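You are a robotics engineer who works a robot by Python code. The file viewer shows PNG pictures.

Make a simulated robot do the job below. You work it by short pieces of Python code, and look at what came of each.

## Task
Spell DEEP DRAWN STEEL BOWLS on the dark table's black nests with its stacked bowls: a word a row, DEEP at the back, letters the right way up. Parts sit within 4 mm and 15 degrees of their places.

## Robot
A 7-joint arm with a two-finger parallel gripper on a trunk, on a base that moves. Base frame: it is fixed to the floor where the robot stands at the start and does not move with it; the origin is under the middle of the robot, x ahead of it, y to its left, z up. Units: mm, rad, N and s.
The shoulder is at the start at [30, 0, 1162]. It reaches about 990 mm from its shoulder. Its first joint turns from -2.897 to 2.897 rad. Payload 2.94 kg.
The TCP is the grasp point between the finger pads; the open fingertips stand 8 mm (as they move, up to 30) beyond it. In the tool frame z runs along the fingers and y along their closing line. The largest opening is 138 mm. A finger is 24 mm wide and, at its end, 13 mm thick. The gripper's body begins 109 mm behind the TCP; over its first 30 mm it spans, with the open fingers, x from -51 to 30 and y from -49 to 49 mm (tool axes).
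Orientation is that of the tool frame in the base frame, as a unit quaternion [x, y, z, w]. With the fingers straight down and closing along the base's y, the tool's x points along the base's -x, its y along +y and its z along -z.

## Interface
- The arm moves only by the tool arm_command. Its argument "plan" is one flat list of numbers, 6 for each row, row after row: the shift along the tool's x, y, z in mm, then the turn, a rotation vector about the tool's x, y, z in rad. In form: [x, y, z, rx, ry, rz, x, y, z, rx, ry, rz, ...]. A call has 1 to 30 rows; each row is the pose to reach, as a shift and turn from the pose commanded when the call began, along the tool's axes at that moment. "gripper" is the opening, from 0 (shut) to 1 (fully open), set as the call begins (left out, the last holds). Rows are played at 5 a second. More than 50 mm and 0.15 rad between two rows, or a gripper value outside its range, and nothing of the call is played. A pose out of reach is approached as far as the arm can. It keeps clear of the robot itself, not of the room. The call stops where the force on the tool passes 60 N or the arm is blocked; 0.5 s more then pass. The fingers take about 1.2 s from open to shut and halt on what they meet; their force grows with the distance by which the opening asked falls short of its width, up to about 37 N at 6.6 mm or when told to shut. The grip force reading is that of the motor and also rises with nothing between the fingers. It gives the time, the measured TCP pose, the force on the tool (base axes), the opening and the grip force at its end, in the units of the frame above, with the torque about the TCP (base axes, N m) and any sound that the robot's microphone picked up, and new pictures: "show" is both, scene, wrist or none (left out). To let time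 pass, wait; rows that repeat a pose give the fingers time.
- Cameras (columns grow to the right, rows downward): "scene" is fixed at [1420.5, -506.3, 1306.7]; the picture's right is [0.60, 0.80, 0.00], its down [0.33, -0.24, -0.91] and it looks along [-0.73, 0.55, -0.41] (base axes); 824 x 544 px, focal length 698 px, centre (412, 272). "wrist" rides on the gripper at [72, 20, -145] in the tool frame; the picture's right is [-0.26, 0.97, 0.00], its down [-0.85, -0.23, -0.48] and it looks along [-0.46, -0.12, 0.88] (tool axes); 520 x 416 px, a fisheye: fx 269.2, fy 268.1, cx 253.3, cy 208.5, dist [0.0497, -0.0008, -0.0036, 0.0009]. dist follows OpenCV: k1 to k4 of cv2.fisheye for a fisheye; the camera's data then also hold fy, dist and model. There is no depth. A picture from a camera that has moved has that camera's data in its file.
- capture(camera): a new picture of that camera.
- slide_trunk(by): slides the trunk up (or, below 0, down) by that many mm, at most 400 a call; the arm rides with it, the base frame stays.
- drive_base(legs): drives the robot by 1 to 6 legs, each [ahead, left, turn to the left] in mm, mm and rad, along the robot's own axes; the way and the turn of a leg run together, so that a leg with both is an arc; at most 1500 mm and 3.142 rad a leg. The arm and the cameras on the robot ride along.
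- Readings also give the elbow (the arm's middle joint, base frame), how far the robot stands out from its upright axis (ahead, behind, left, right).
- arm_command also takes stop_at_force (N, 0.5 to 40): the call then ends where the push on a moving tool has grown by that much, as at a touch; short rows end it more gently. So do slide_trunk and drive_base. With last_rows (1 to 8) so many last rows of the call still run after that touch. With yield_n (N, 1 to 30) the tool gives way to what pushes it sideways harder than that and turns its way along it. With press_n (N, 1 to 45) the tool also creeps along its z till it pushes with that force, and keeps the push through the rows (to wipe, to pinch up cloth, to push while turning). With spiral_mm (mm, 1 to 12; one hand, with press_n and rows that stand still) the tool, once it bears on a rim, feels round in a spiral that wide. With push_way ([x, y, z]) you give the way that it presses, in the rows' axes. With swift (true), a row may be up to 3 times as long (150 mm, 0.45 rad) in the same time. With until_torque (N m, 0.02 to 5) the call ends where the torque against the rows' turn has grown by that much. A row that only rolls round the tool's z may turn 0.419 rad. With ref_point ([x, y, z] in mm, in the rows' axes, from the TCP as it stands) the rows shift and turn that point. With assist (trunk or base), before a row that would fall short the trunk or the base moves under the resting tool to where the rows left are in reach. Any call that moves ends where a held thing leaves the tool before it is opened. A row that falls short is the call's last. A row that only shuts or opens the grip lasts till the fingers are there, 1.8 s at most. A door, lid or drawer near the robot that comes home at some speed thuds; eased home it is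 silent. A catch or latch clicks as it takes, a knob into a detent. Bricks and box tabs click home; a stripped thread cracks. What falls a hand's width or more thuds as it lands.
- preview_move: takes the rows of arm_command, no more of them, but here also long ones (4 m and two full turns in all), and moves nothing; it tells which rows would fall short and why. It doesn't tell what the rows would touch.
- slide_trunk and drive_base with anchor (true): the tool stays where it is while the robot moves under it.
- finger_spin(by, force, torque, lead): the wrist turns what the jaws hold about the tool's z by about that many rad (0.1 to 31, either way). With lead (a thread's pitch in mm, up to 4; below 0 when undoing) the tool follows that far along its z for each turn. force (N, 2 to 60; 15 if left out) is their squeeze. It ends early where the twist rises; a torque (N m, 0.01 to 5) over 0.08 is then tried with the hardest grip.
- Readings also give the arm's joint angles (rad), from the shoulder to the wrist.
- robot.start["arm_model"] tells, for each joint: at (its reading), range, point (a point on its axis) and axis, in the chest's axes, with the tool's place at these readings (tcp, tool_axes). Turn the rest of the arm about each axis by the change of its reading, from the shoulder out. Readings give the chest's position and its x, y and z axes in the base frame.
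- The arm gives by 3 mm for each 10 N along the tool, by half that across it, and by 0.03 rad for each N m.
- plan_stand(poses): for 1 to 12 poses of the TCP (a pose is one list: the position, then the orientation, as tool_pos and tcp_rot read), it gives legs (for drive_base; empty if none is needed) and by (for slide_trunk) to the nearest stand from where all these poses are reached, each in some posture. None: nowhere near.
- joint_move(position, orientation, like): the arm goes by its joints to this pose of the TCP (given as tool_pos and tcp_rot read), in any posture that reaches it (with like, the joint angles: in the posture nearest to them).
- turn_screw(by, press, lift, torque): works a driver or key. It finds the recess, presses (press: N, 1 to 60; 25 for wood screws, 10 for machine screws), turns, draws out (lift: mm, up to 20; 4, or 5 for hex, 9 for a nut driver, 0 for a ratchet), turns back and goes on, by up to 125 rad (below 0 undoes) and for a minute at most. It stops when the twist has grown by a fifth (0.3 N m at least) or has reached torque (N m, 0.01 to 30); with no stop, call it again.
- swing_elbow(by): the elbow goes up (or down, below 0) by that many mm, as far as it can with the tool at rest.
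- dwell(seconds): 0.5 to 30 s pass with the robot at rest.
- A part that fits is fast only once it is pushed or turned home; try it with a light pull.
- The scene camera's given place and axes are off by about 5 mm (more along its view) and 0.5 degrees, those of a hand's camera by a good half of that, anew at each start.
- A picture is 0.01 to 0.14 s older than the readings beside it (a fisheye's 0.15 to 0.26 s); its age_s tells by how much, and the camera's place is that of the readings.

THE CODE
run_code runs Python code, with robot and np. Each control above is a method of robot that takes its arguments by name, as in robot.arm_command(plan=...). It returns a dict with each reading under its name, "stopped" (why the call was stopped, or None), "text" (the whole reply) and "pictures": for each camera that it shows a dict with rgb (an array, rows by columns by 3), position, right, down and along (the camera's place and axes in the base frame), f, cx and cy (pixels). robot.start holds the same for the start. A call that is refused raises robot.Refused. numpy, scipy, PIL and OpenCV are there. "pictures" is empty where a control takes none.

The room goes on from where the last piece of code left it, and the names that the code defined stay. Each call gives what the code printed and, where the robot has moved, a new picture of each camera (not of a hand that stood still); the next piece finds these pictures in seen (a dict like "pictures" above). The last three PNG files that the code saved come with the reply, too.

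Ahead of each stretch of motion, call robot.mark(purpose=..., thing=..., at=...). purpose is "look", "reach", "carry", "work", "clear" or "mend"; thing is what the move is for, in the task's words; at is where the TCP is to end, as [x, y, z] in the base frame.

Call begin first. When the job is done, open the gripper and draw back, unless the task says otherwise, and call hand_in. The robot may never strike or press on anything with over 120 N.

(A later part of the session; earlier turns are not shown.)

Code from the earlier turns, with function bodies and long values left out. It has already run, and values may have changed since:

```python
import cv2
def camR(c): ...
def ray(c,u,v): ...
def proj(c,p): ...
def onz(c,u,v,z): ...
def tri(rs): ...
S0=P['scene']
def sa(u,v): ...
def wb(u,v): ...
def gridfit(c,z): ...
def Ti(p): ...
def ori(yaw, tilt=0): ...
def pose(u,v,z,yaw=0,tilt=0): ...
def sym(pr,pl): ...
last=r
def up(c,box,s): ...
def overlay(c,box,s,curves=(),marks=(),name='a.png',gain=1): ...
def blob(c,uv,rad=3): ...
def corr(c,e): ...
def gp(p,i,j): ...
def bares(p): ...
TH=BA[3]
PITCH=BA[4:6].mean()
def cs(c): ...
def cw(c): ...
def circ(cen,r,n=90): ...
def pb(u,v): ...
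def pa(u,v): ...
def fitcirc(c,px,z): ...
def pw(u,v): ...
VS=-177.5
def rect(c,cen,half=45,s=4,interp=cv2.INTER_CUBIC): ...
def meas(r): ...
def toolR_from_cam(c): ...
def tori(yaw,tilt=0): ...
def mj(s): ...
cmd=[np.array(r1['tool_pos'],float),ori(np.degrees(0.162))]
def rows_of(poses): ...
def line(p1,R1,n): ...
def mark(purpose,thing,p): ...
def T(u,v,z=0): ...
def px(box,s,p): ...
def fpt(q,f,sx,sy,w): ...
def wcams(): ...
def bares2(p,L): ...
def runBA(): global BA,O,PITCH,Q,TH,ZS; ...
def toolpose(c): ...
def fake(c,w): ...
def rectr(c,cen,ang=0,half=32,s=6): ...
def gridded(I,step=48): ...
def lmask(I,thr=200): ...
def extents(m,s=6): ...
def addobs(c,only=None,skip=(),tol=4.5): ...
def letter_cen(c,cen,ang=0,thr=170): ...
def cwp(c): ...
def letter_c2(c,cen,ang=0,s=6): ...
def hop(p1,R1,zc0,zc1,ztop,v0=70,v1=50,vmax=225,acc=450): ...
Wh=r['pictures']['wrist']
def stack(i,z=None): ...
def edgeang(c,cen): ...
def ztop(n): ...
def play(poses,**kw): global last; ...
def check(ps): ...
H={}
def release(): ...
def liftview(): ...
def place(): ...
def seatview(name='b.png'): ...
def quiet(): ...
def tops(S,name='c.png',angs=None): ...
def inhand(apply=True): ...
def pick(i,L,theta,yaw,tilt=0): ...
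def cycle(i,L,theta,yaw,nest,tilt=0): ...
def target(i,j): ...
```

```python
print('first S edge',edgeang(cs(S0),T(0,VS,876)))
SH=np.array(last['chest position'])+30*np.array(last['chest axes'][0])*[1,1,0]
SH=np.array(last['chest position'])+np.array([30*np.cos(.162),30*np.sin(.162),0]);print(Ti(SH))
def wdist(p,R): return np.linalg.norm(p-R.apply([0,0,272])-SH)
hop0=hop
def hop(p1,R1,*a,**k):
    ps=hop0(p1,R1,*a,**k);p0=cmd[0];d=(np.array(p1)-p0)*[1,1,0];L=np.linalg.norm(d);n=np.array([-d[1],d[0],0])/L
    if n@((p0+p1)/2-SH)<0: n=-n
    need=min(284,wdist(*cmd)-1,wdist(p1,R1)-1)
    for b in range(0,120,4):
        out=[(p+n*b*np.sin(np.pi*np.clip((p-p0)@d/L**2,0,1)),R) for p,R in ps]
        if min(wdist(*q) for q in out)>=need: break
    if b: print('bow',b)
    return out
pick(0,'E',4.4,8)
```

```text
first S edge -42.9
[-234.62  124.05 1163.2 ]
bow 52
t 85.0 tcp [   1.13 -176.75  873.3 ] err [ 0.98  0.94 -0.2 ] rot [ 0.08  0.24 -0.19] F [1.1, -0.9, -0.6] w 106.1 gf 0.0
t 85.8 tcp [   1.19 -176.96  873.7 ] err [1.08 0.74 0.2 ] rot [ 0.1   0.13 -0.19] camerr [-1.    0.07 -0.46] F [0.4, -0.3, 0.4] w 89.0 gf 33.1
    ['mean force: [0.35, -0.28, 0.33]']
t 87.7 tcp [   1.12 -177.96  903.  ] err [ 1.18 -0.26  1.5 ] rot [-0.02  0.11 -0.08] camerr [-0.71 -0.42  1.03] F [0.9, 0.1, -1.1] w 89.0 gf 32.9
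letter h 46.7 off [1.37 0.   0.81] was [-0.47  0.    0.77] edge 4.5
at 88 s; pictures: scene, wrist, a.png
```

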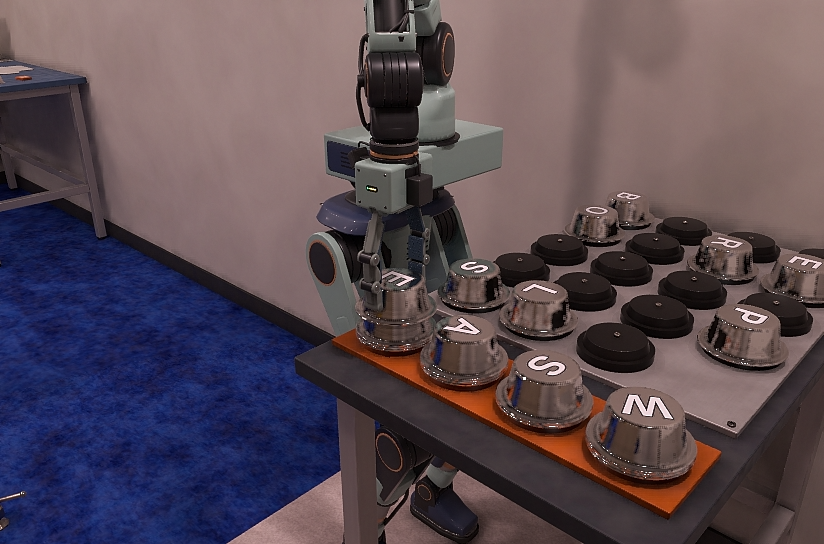

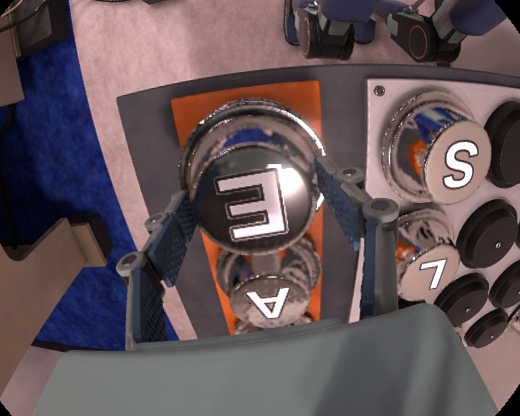

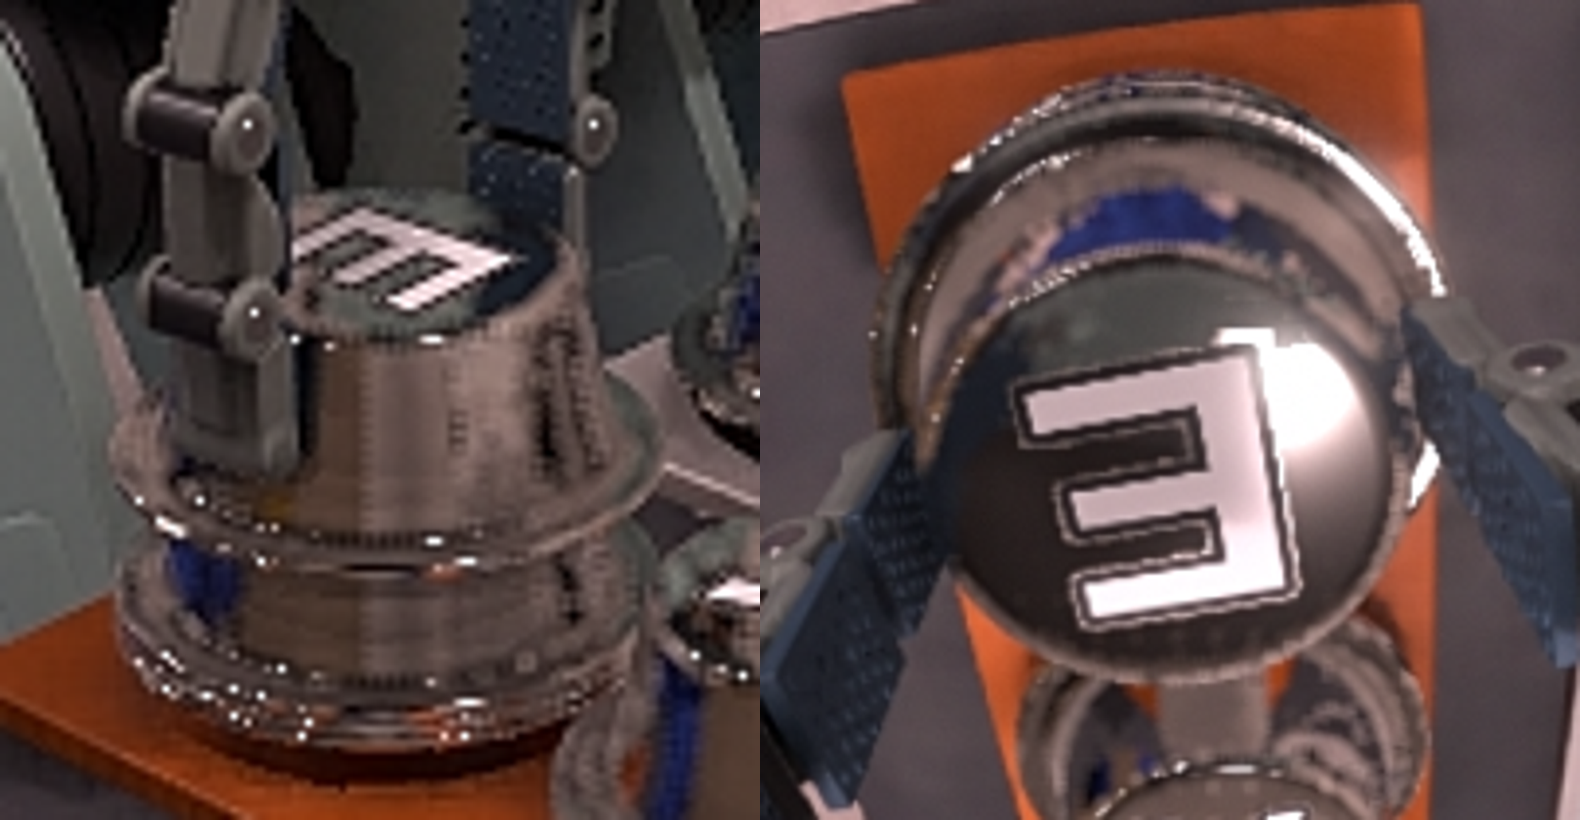

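```python
H['off'][0]=-1.1
def inhand():
    W=H['Wl'];p,R=toolpose(W);c=cw(W)
    oz=H['top'][2]-(toolpose(H['Wg'])[0][2])
    if H['tilt']==0: oz=0.5*oz+0.5*(-1.2+(last['gripper_width']-88.85)/0.45)
    cen=p+R.apply(H['off']);cen[2]=p[2]+oz
    I=rectr(c,cen,H['theta'],half=32).min(2).astype(float)
    t=TH+np.radians(H['theta']);upv=np.array([np.cos(t),np.sin(t),0]);ex=R.apply([1,0,0])*[1,1,0];ex/=np.linalg.norm(ex)
    q=cen-0.8*ex;hh=None
    for thr in (min(np.percentile(I,85)*0.72,125),110,140,155,95):
        m=cv2.morphologyEx((I>thr).astype(np.uint8),cv2.MORPH_OPEN,np.ones((15,15),np.uint8))
        n,lab,st,ce=cv2.connectedComponentsWithStats(m)
        ks=[k for k in range(1,n) if 40.3*6<st[k,3]<43.2*6]
        if ks:
            k=max(ks,key=lambda k:st[k,4]);a=-(st[k,1]+st[k,3]/2-192)/6;q=cen+ex*a/(upv@ex);hh=st[k,3]/6;break
    off=R.inv().apply(q-p);off[1]=0
    print('letter h',hh,'off',off,'was',H['off'],'edge',edgeang(c,q))
    if np.linalg.norm(off-H['off'])<4.5: H['off']=off
cycle(3,'W',-58.5,-28,(2,1))
```

```text
t 91.7 tcp [377.78 251.73 864.1 ] err [ 0.89 -0.06  1.09] rot [ 0.13 -0.1  -0.07] camerr [ 0.12 -0.3  -0.18] F [0.3, -0.9, 3.1] w 89.0 gf 32.6
edge angles {0: 29.2, 1: -2.5, 2: -10.7, 3: 33.0}
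t 92.5 tcp [377.62 251.35 861.2 ] err [ 0.79 -0.46 -1.81] rot [ 0.13 -0.1  -0.07] F [0.5, 0.2, -0.2] w 106.2 gf 0.1
    ['mean force: [-0.46, -0.26, 0.88]']
t 96.0 tcp [ 378.44 -178.6   868.5 ] err [ 0.61 -1.01 -1.5 ] rot [-0.21  0.15  0.15] F [-0.2, 0.1, -0.1] w 106.2 gf 0.2
t 96.7 tcp [ 378.64 -178.64  868.7 ] err [ 0.81 -1.01 -1.3 ] rot [-0.23  0.04  0.15] camerr [-0.87 -1.47 -1.39] F [-0.6, 0.1, 0.5] w 90.2 gf 35.8
    ['mean force: [0.3, -0.11, 0.6]']
t 98.6 tcp [ 378.59 -175.99  896.5 ] err [ 0.31  1.59 -1.5 ] rot [-0.23  0.04  0.15] camerr [-0.53  0.03 -0.89] F [0.6, 0.0, -0.5] w 90.2 gf 35.2
letter h None off [-0.98  0.   -1.09] was [-0.18  0.    0.31] edge 32.8
at 99 s; pictures: scene, wrist, b.png, c.png, a.png
```

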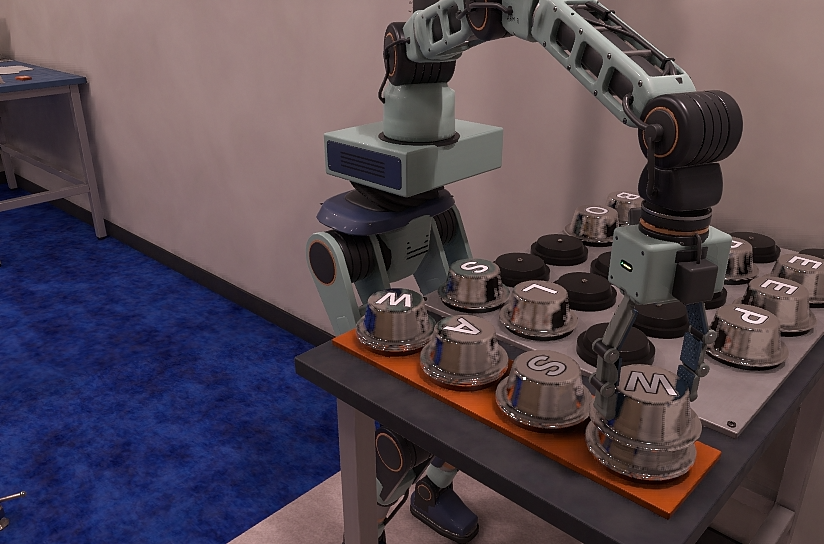

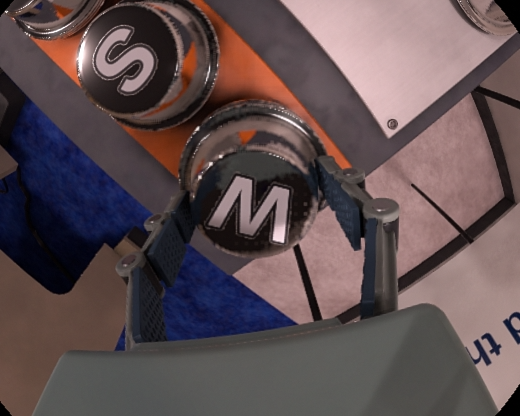

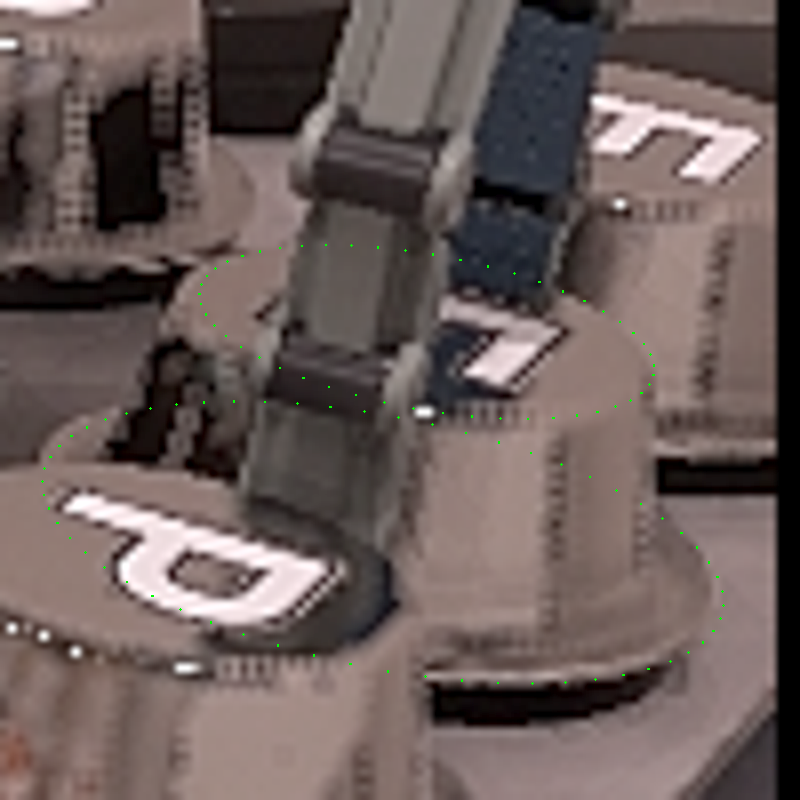

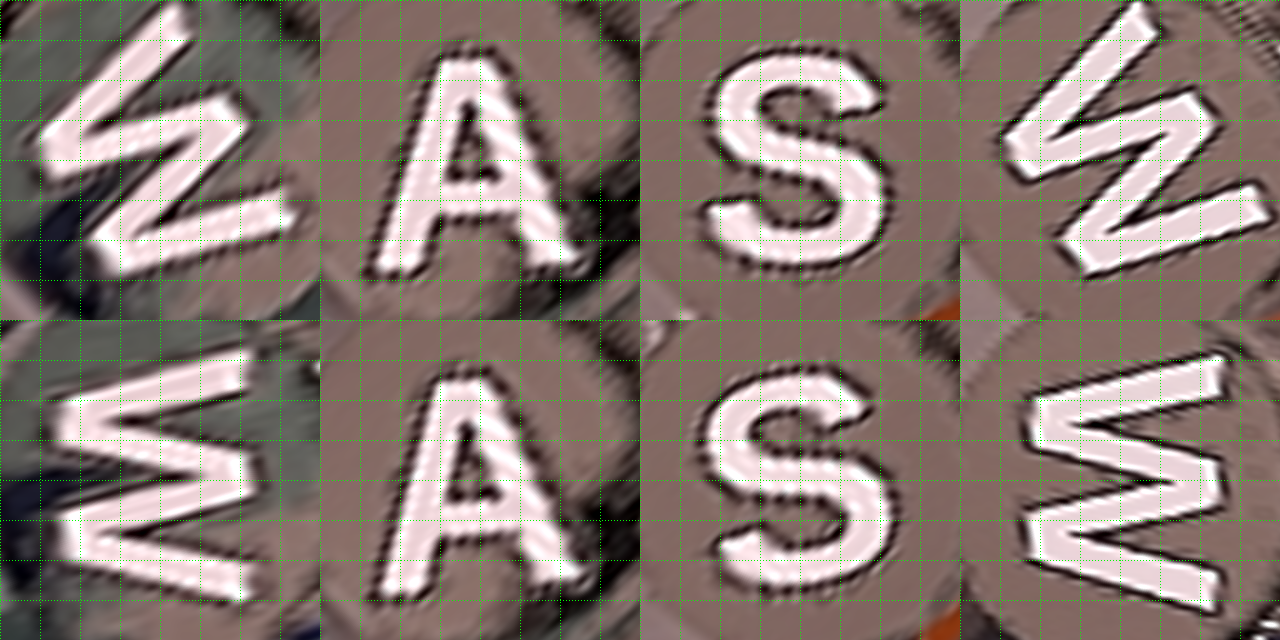

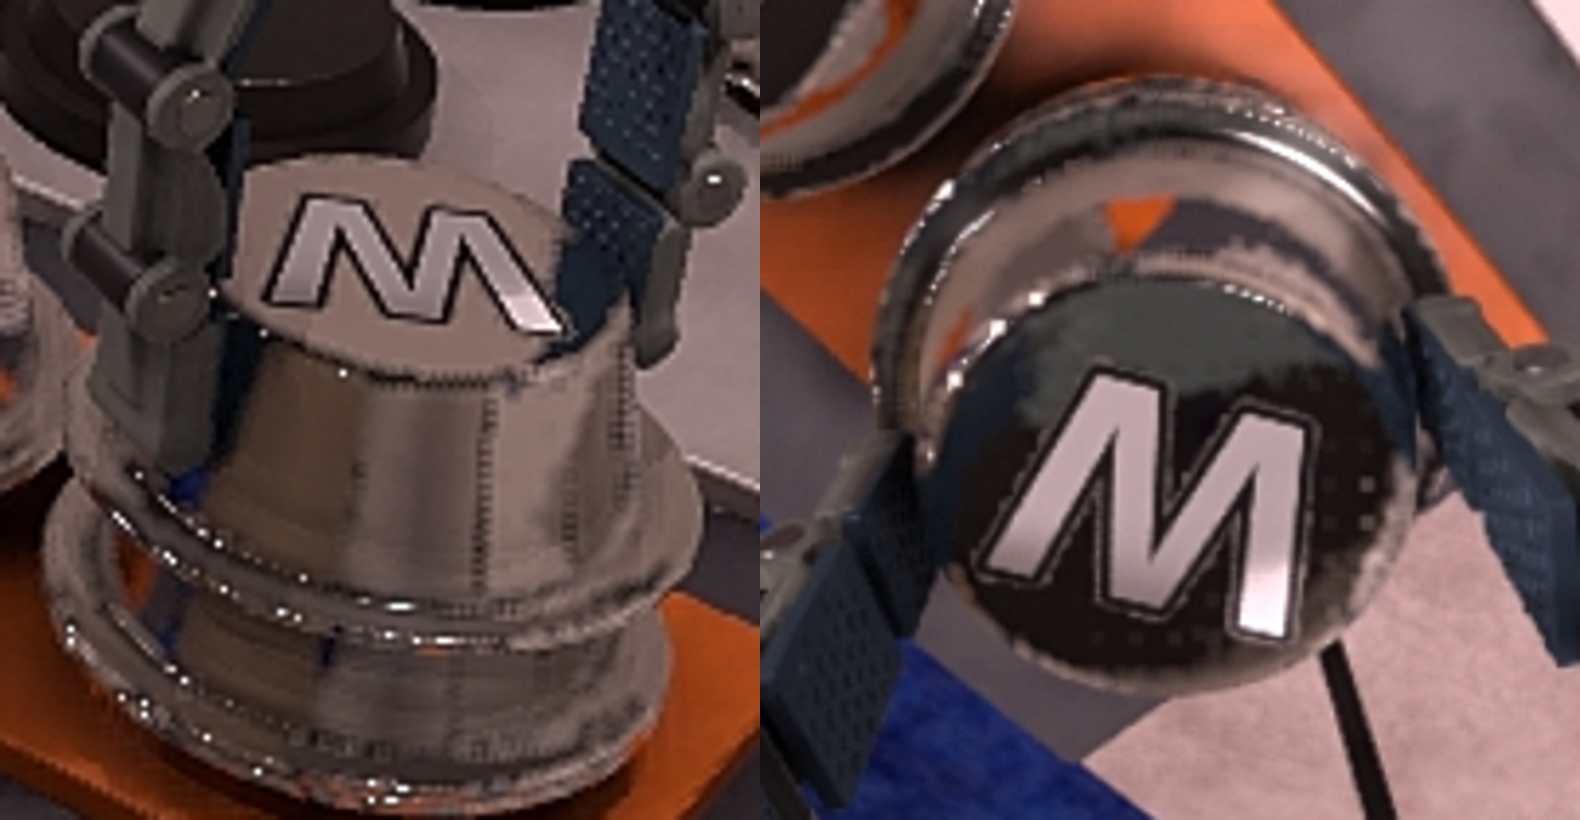

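```python
H['off'][0]=-1.6;H['theta']=-57.8
cycle(2,'S',1.5,22,(1,4))
```

```text
t 101.7 tcp [251.42 126.3  862.2 ] err [0.59 1.21 1.09] rot [-0.19  0.18 -0.34] camerr [0.91 0.46 1.77] F [0.3, 1.1, 2.9] w 90.2 gf 35.5
edge angles {0: 29.4, 1: -2.9, 2: -10.7, 3: 36.1}
t 102.7 tcp [251.53 126.38 862.3 ] err [0.69 1.31 1.19] rot [-0.08  0.22 -0.34] F [-0.3, 0.1, -0.6] w 106.0 gf 0.2
    ['mean force: [-0.05, -0.06, 0.29]']
t 105.7 tcp [ 251.15 -179.11  865.4 ] err [-0.57 -1.73 -1.1 ] rot [ 0.16  0.28 -0.  ] F [-0.7, 0.2, 0.1] w 106.0 gf 0.0
t 106.5 tcp [ 251.5  -178.86  865.5 ] err [-0.27 -1.43 -1.  ] rot [ 0.16  0.28 -0.  ] camerr [-1.37 -1.27 -0.34] F [0.1, -0.5, 0.1] w 90.0 gf 37.0
    ['mean force: [0.47, 0.02, 0.26]']
t 108.3 tcp [ 252.49 -176.7   894.8 ] err [0.33 0.87 0.3 ] rot [ 0.16  0.28 -0.  ] camerr [-0.41  1.92 -0.1 ] F [-0.6, 0.4, -1.2] w 90.0 gf 37.4
letter h 41.333333333333336 off [-3.05  0.   -0.35] was [-0.92  0.    0.83] edge -9.2
at 108 s; pictures: scene, wrist, b.png, c.png, a.png
```

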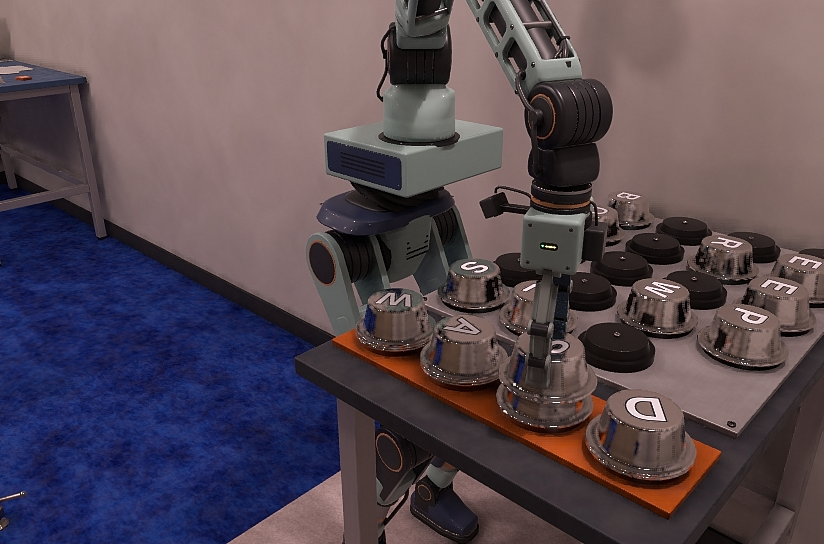

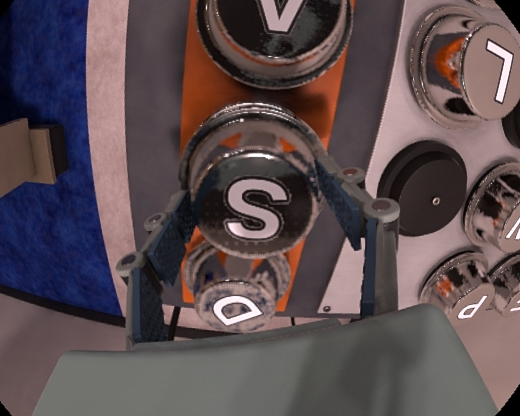

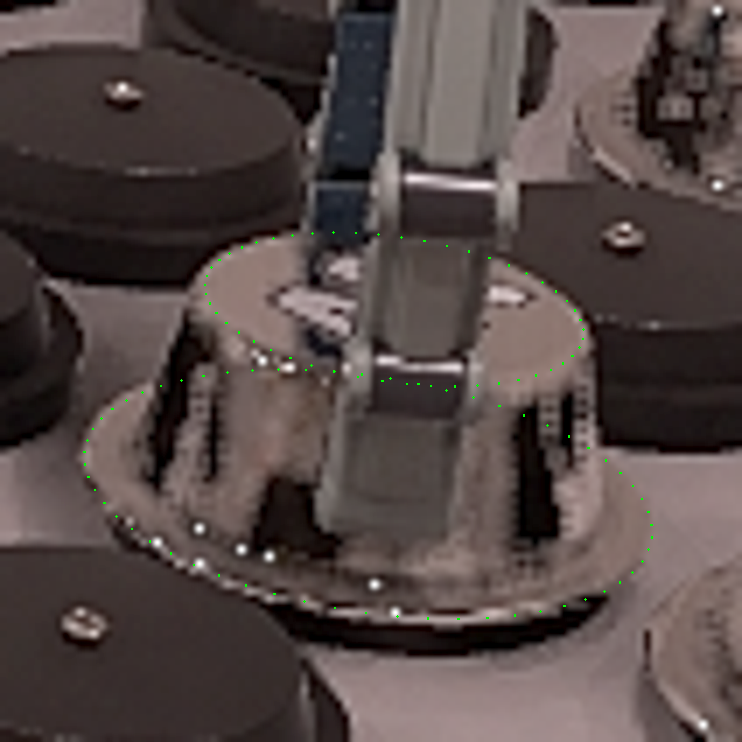

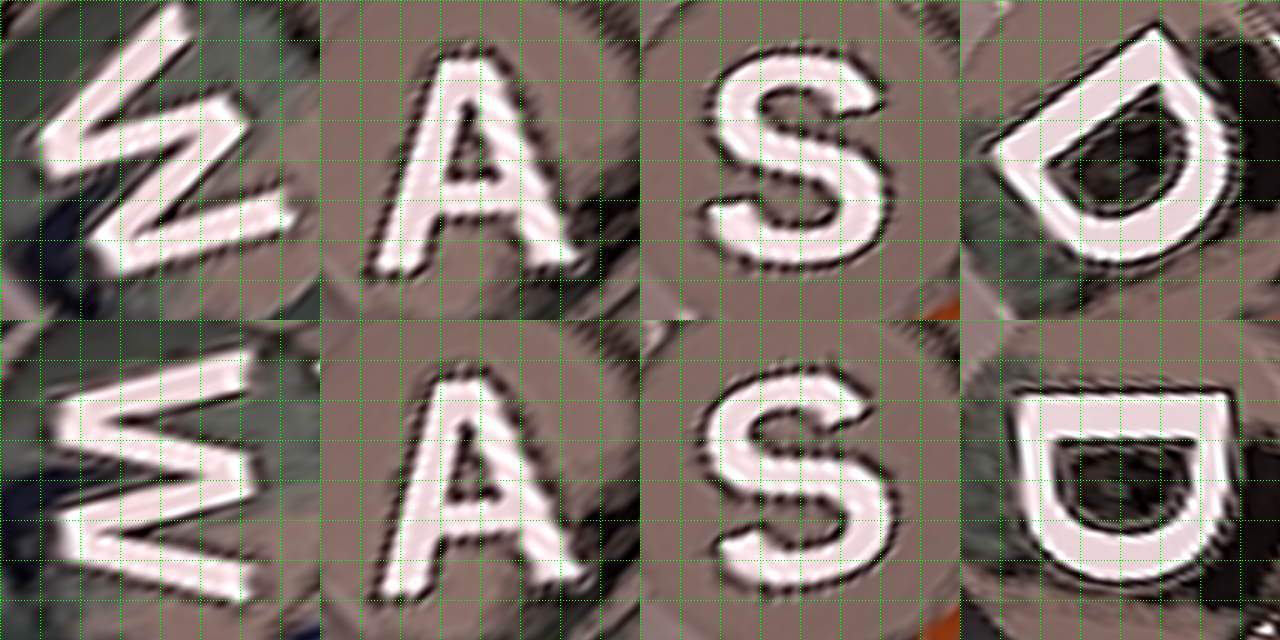

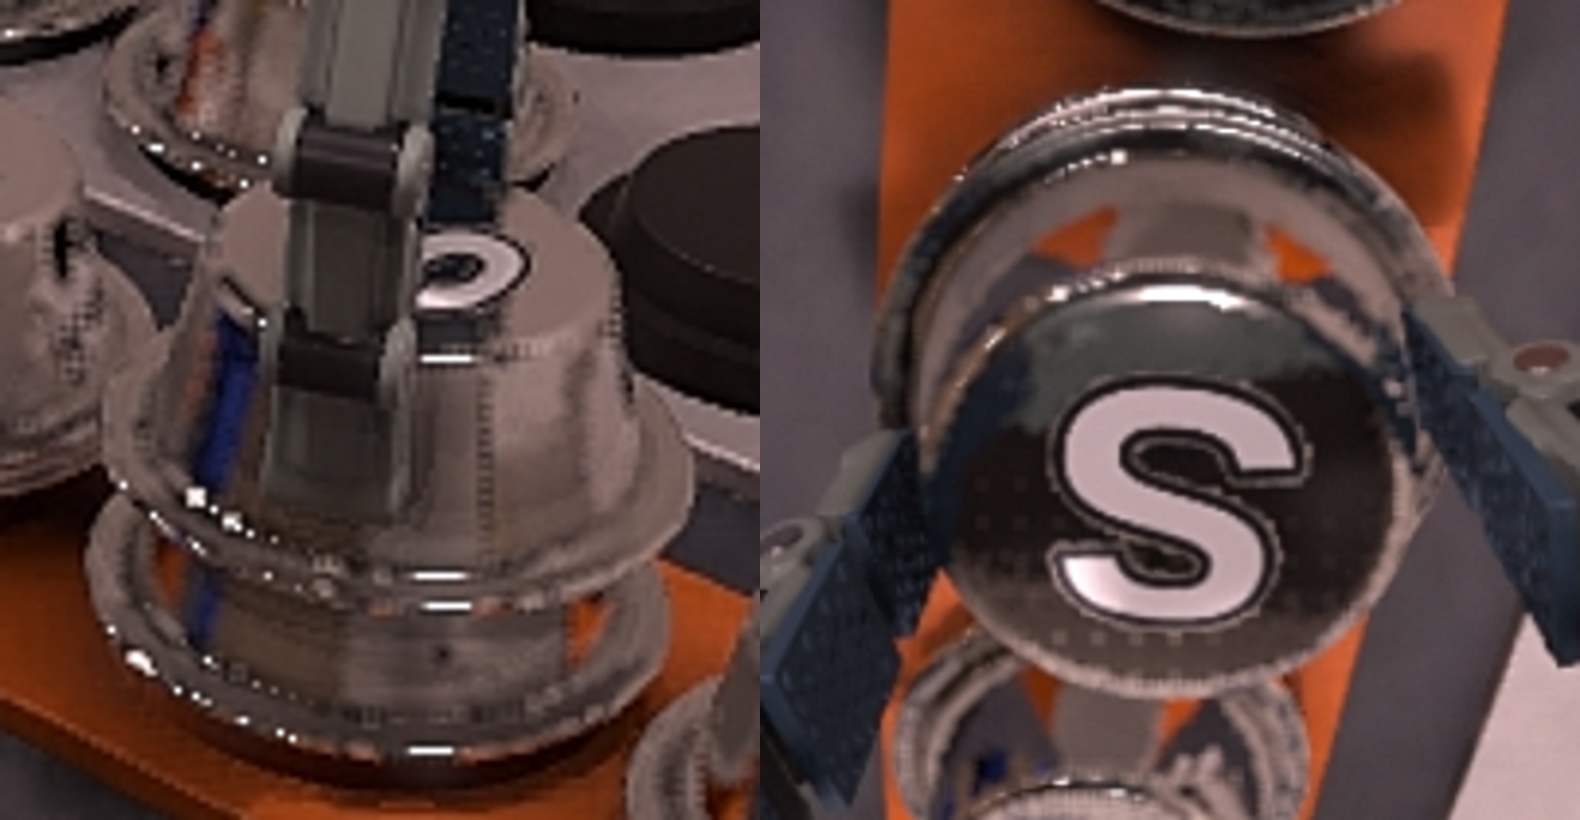

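```python
H['theta']=2.0
cycle(3,'D',-54,-24,(3,4),tilt=10)
```

```text
t 113.1 tcp [125.58 501.35 862.2 ] err [ 2.68 -1.18  0.35] rot [ 0.25 -0.05  0.36] camerr [ 0.25 -0.58  0.04] F [0.4, 0.1, -0.3] w 90.0 gf 36.7
edge angles {0: 29.2, 1: -3.3, 2: 10.3, 3: 36.5}
t 113.9 tcp [125.66 501.24 862.2 ] err [ 2.78 -1.28  0.35] rot [-0.09  0.33  0.22] F [0.5, 0.1, -0.1] w 105.8 gf 0.0
    ['mean force: [-0.29, 0.1, 0.15]']
t 118.8 tcp [ 374.06 -175.2   866.6 ] err [0.17 0.46 0.5 ] rot [-0.25 -0.03 -0.24] F [0.7, 0.6, -0.1] w 105.8 gf 0.0
t 119.5 tcp [ 375.35 -174.82  867.3 ] err [1.37 1.06 1.2 ] rot [-0.25 -0.03 -0.24] camerr [-1.43  0.58  0.28] F [0.7, 0.1, 0.2] w 89.2 gf 34.0
    ['mean force: [-0.07, -0.15, 0.33]']
t 121.3 tcp [ 374.85 -175.34  894.4 ] err [0.97 0.46 0.3 ] rot [-0.25 -0.03 -0.24] camerr [-1.95 -0.98  0.43] F [1.1, 1.2, -0.5] w 89.2 gf 35.0
letter h 42.333333333333336 off [-7.4  0.   2.2] was [-5.16  0.    1.66] edge 36.1
at 121 s; pictures: scene, wrist, b.png, c.png, a.png
```

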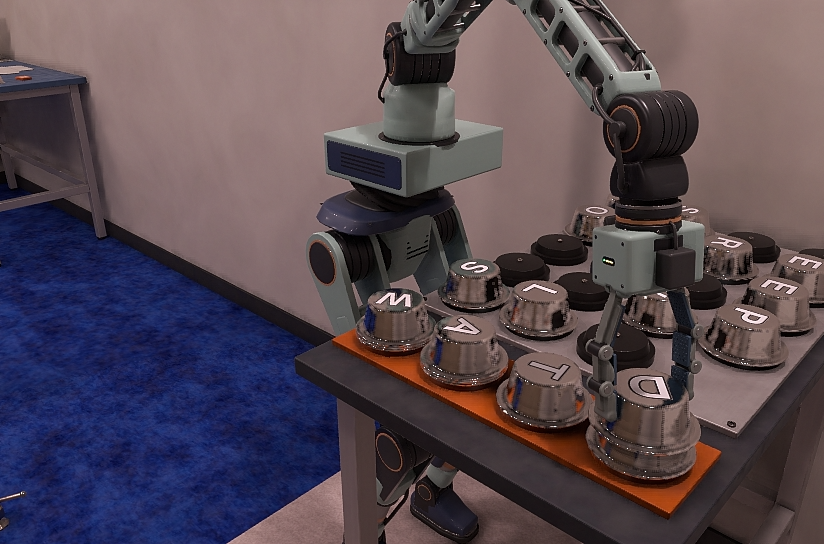

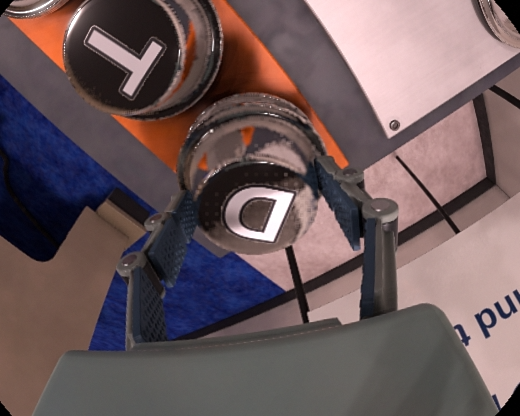

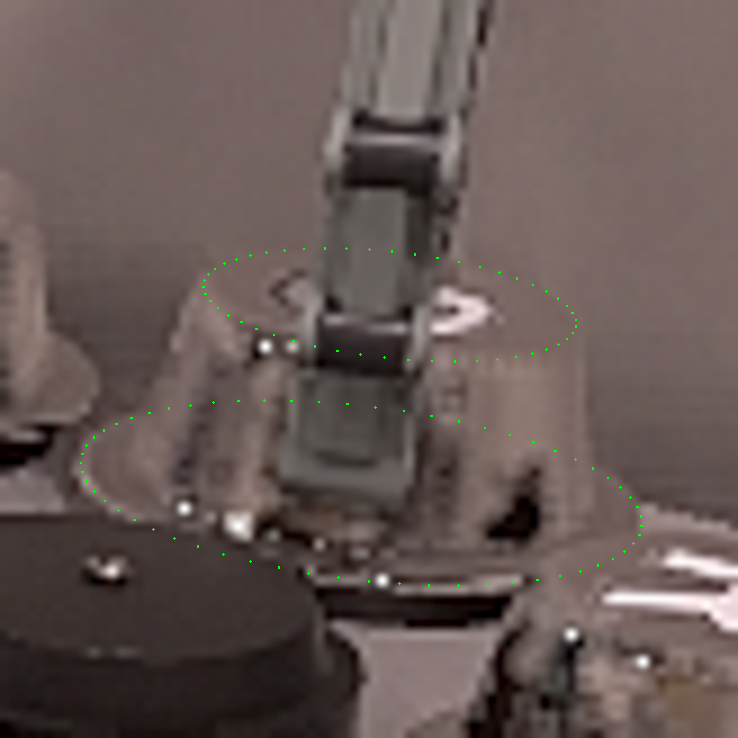

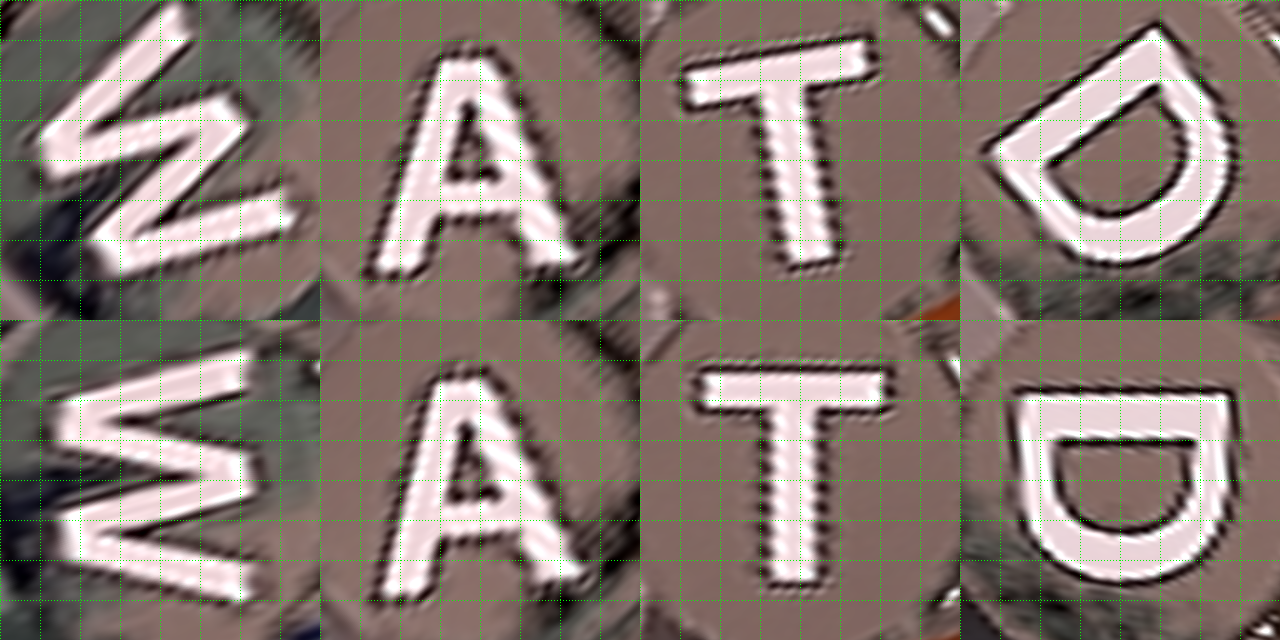

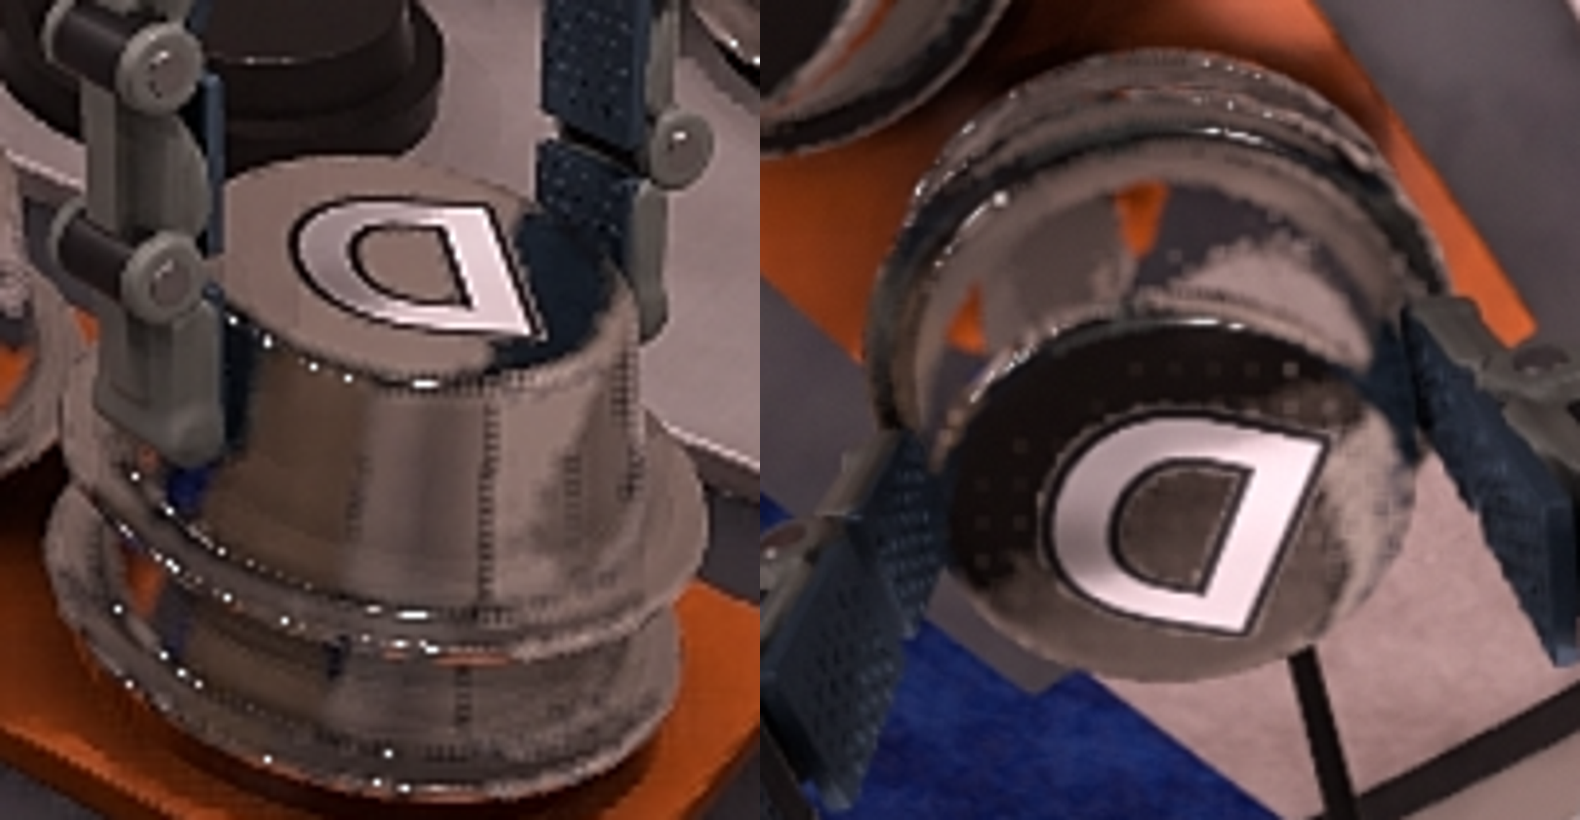

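```python
H['off'][0]=-6.8
cycle(2,'T',10.2,16,(1,3))
```

```text
t 125.8 tcp [373.02 499.34 864.9 ] err [ 1.32 -0.93  1.72] rot [-0.11  0.07  0.01] camerr [-1.09 -0.69  0.6 ] F [-1.0, 0.4, 2.4] w 89.2 gf 34.2
edge angles {0: 29.3, 1: -2.8, 2: 10.3, 3: 34.8}
t 126.6 tcp [372.43 499.44 861.9 ] err [ 0.72 -0.93 -1.28] rot [-0.11  0.07  0.01] F [0.1, 0.5, 0.0] w 105.8 gf 0.0
    ['mean force: [0.06, 0.01, 0.68]']
t 131.3 tcp [ 250.76 -176.7   863.9 ] err [-1.37  0.57  0.9 ] rot [-0.03  0.11 -0.03] F [0.7, -0.5, -0.6] w 105.8 gf 0.0
t 132.0 tcp [ 250.84 -176.82  864.2 ] err [-1.27  0.47  1.2 ] rot [-0.03  0.11 -0.03] camerr [-2.09  1.84  0.82] F [-0.7, 0.2, 0.8] w 89.1 gf 33.9
    ['mean force: [0.22, -0.21, 0.12]']
t 133.9 tcp [ 252.3  -177.18  890.5 ] err [ 0.23  0.37 -0.5 ] rot [ 0.09  0.14 -0.03] camerr [-1.13  2.18  0.72] F [0.2, 0.1, -1.2] w 88.6 gf 33.3
letter h 42.5 off [-3.64  0.    1.77] was [-0.54  0.    1.41] edge 10.3
at 134 s; pictures: scene, wrist, b.png, c.png, a.png
```

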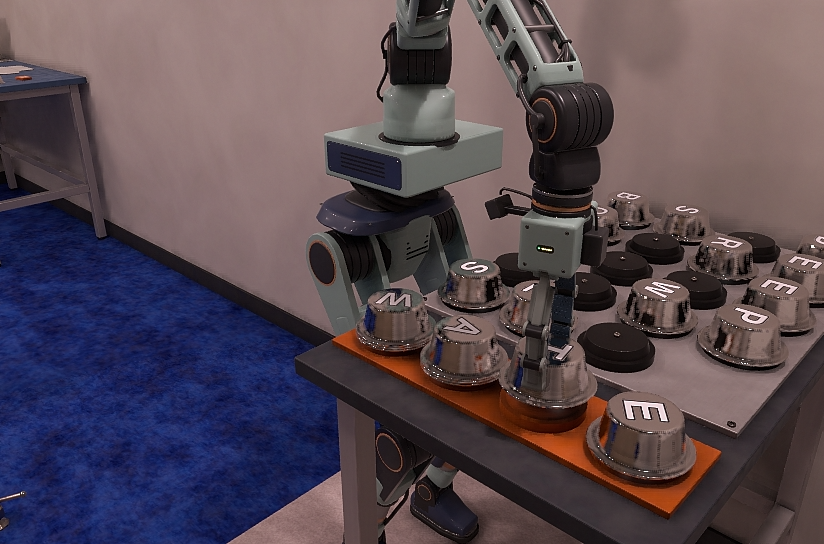

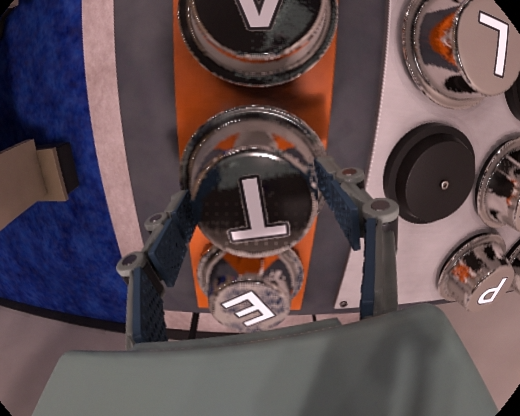

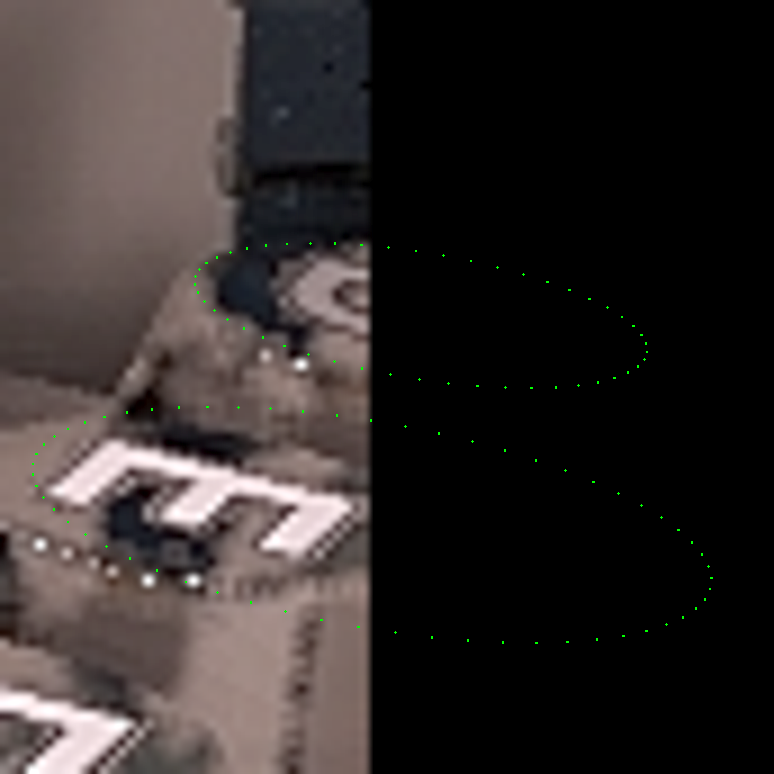

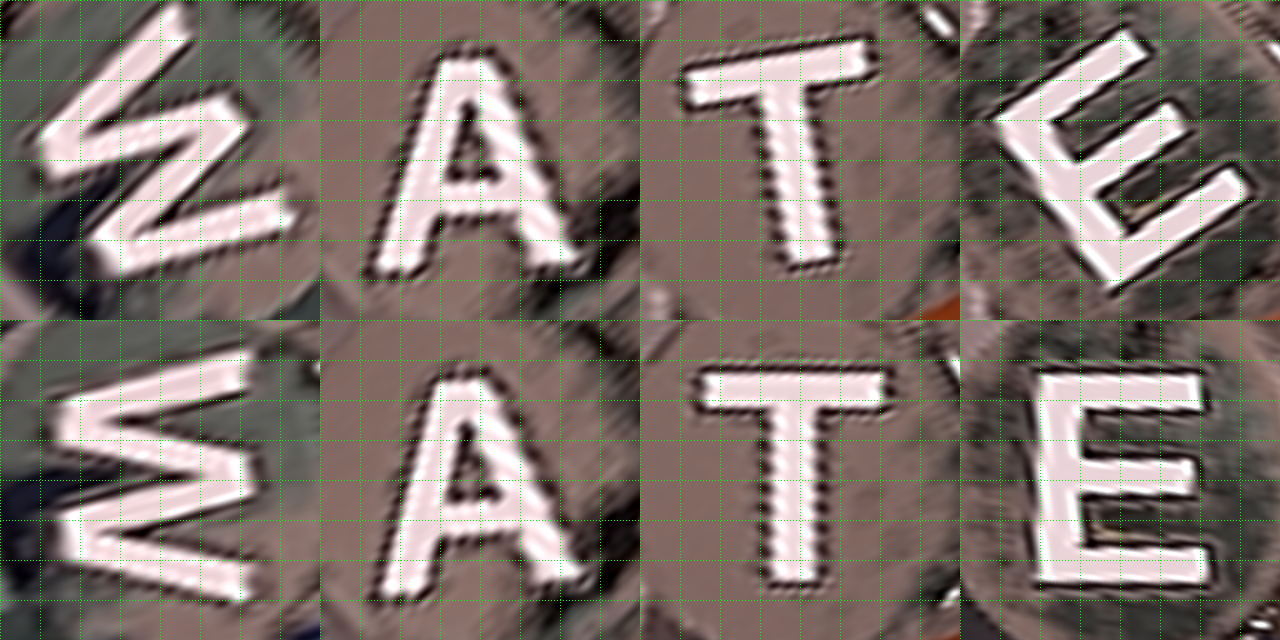

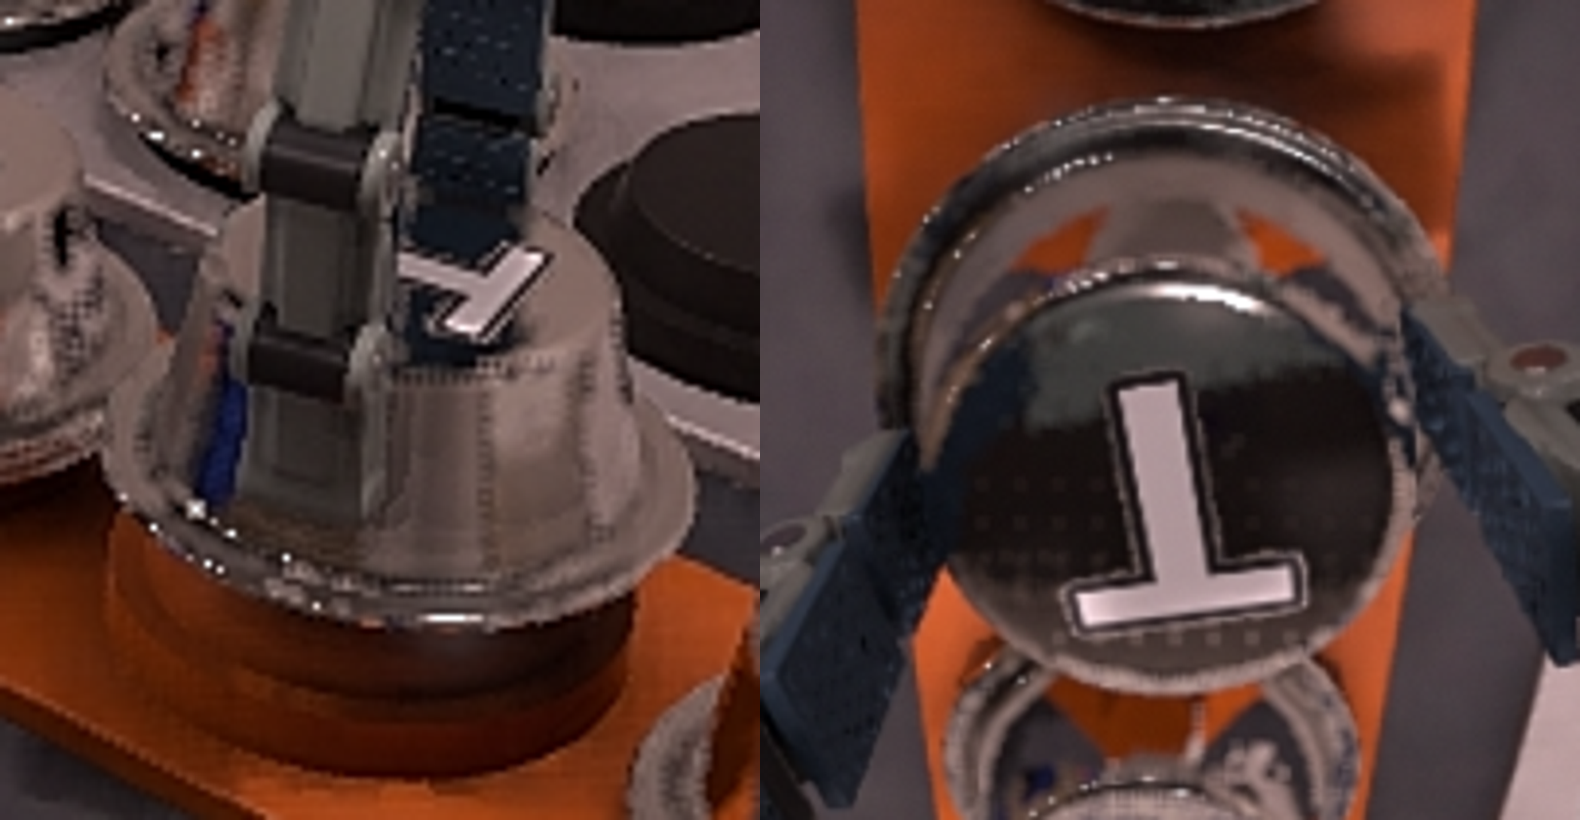

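```python
cmd[0]=cmd[0]+np.array([-0.9,0.3,0]);H['off'][0]=-3.2
cycle(1,'A',3,5,(2,2))
```

```text
t 138.0 tcp [125.42 375.5  865.2 ] err [ 2.94 -1.71  1.23] rot [-0.11 -0.02 -0.08] camerr [ 2.51 -0.79  0.45] F [0.5, -0.3, 1.2] w 88.6 gf 33.5
edge angles {0: 29.2, 1: -3.1, 3: 34.8}
t 138.8 tcp [125.52 375.49 865.2 ] err [ 3.04 -1.71  1.23] rot [-0.11 -0.02 -0.08] F [0.2, 0.2, -0.4] w 106.5 gf 0.0
    ['mean force: [-0.44, 0.18, 0.2]']
t 142.8 tcp [ 128.64 -177.3   869.5 ] err [ 2.56  0.65 -0.5 ] rot [ 0.13 -0.1  -0.09] F [0.1, -0.4, 0.9] w 106.5 gf 0.1
t 143.6 tcp [ 128.67 -177.1   869.9 ] err [ 2.56  0.85 -0.1 ] rot [ 0.01 -0.11 -0.09] camerr [ 0.68  0.41 -1.54] F [0.0, 0.6, 0.7] w 89.5 gf 35.8
    ['mean force: [0.12, 0.46, 0.63]']
t 145.4 tcp [ 127.48 -176.38  896.4 ] err [ 1.26  1.35 -1.6 ] rot [ 0.01 -0.11 -0.09] camerr [ 0.06 -0.26 -1.3 ] F [0.2, 0.3, -0.4] w 89.5 gf 35.8
letter h 41.833333333333336 off [ 1.13  0.   -0.39] was [0.38 0.   0.23] edge 5.6
at 145 s; pictures: scene, wrist, b.png, c.png, a.png
```

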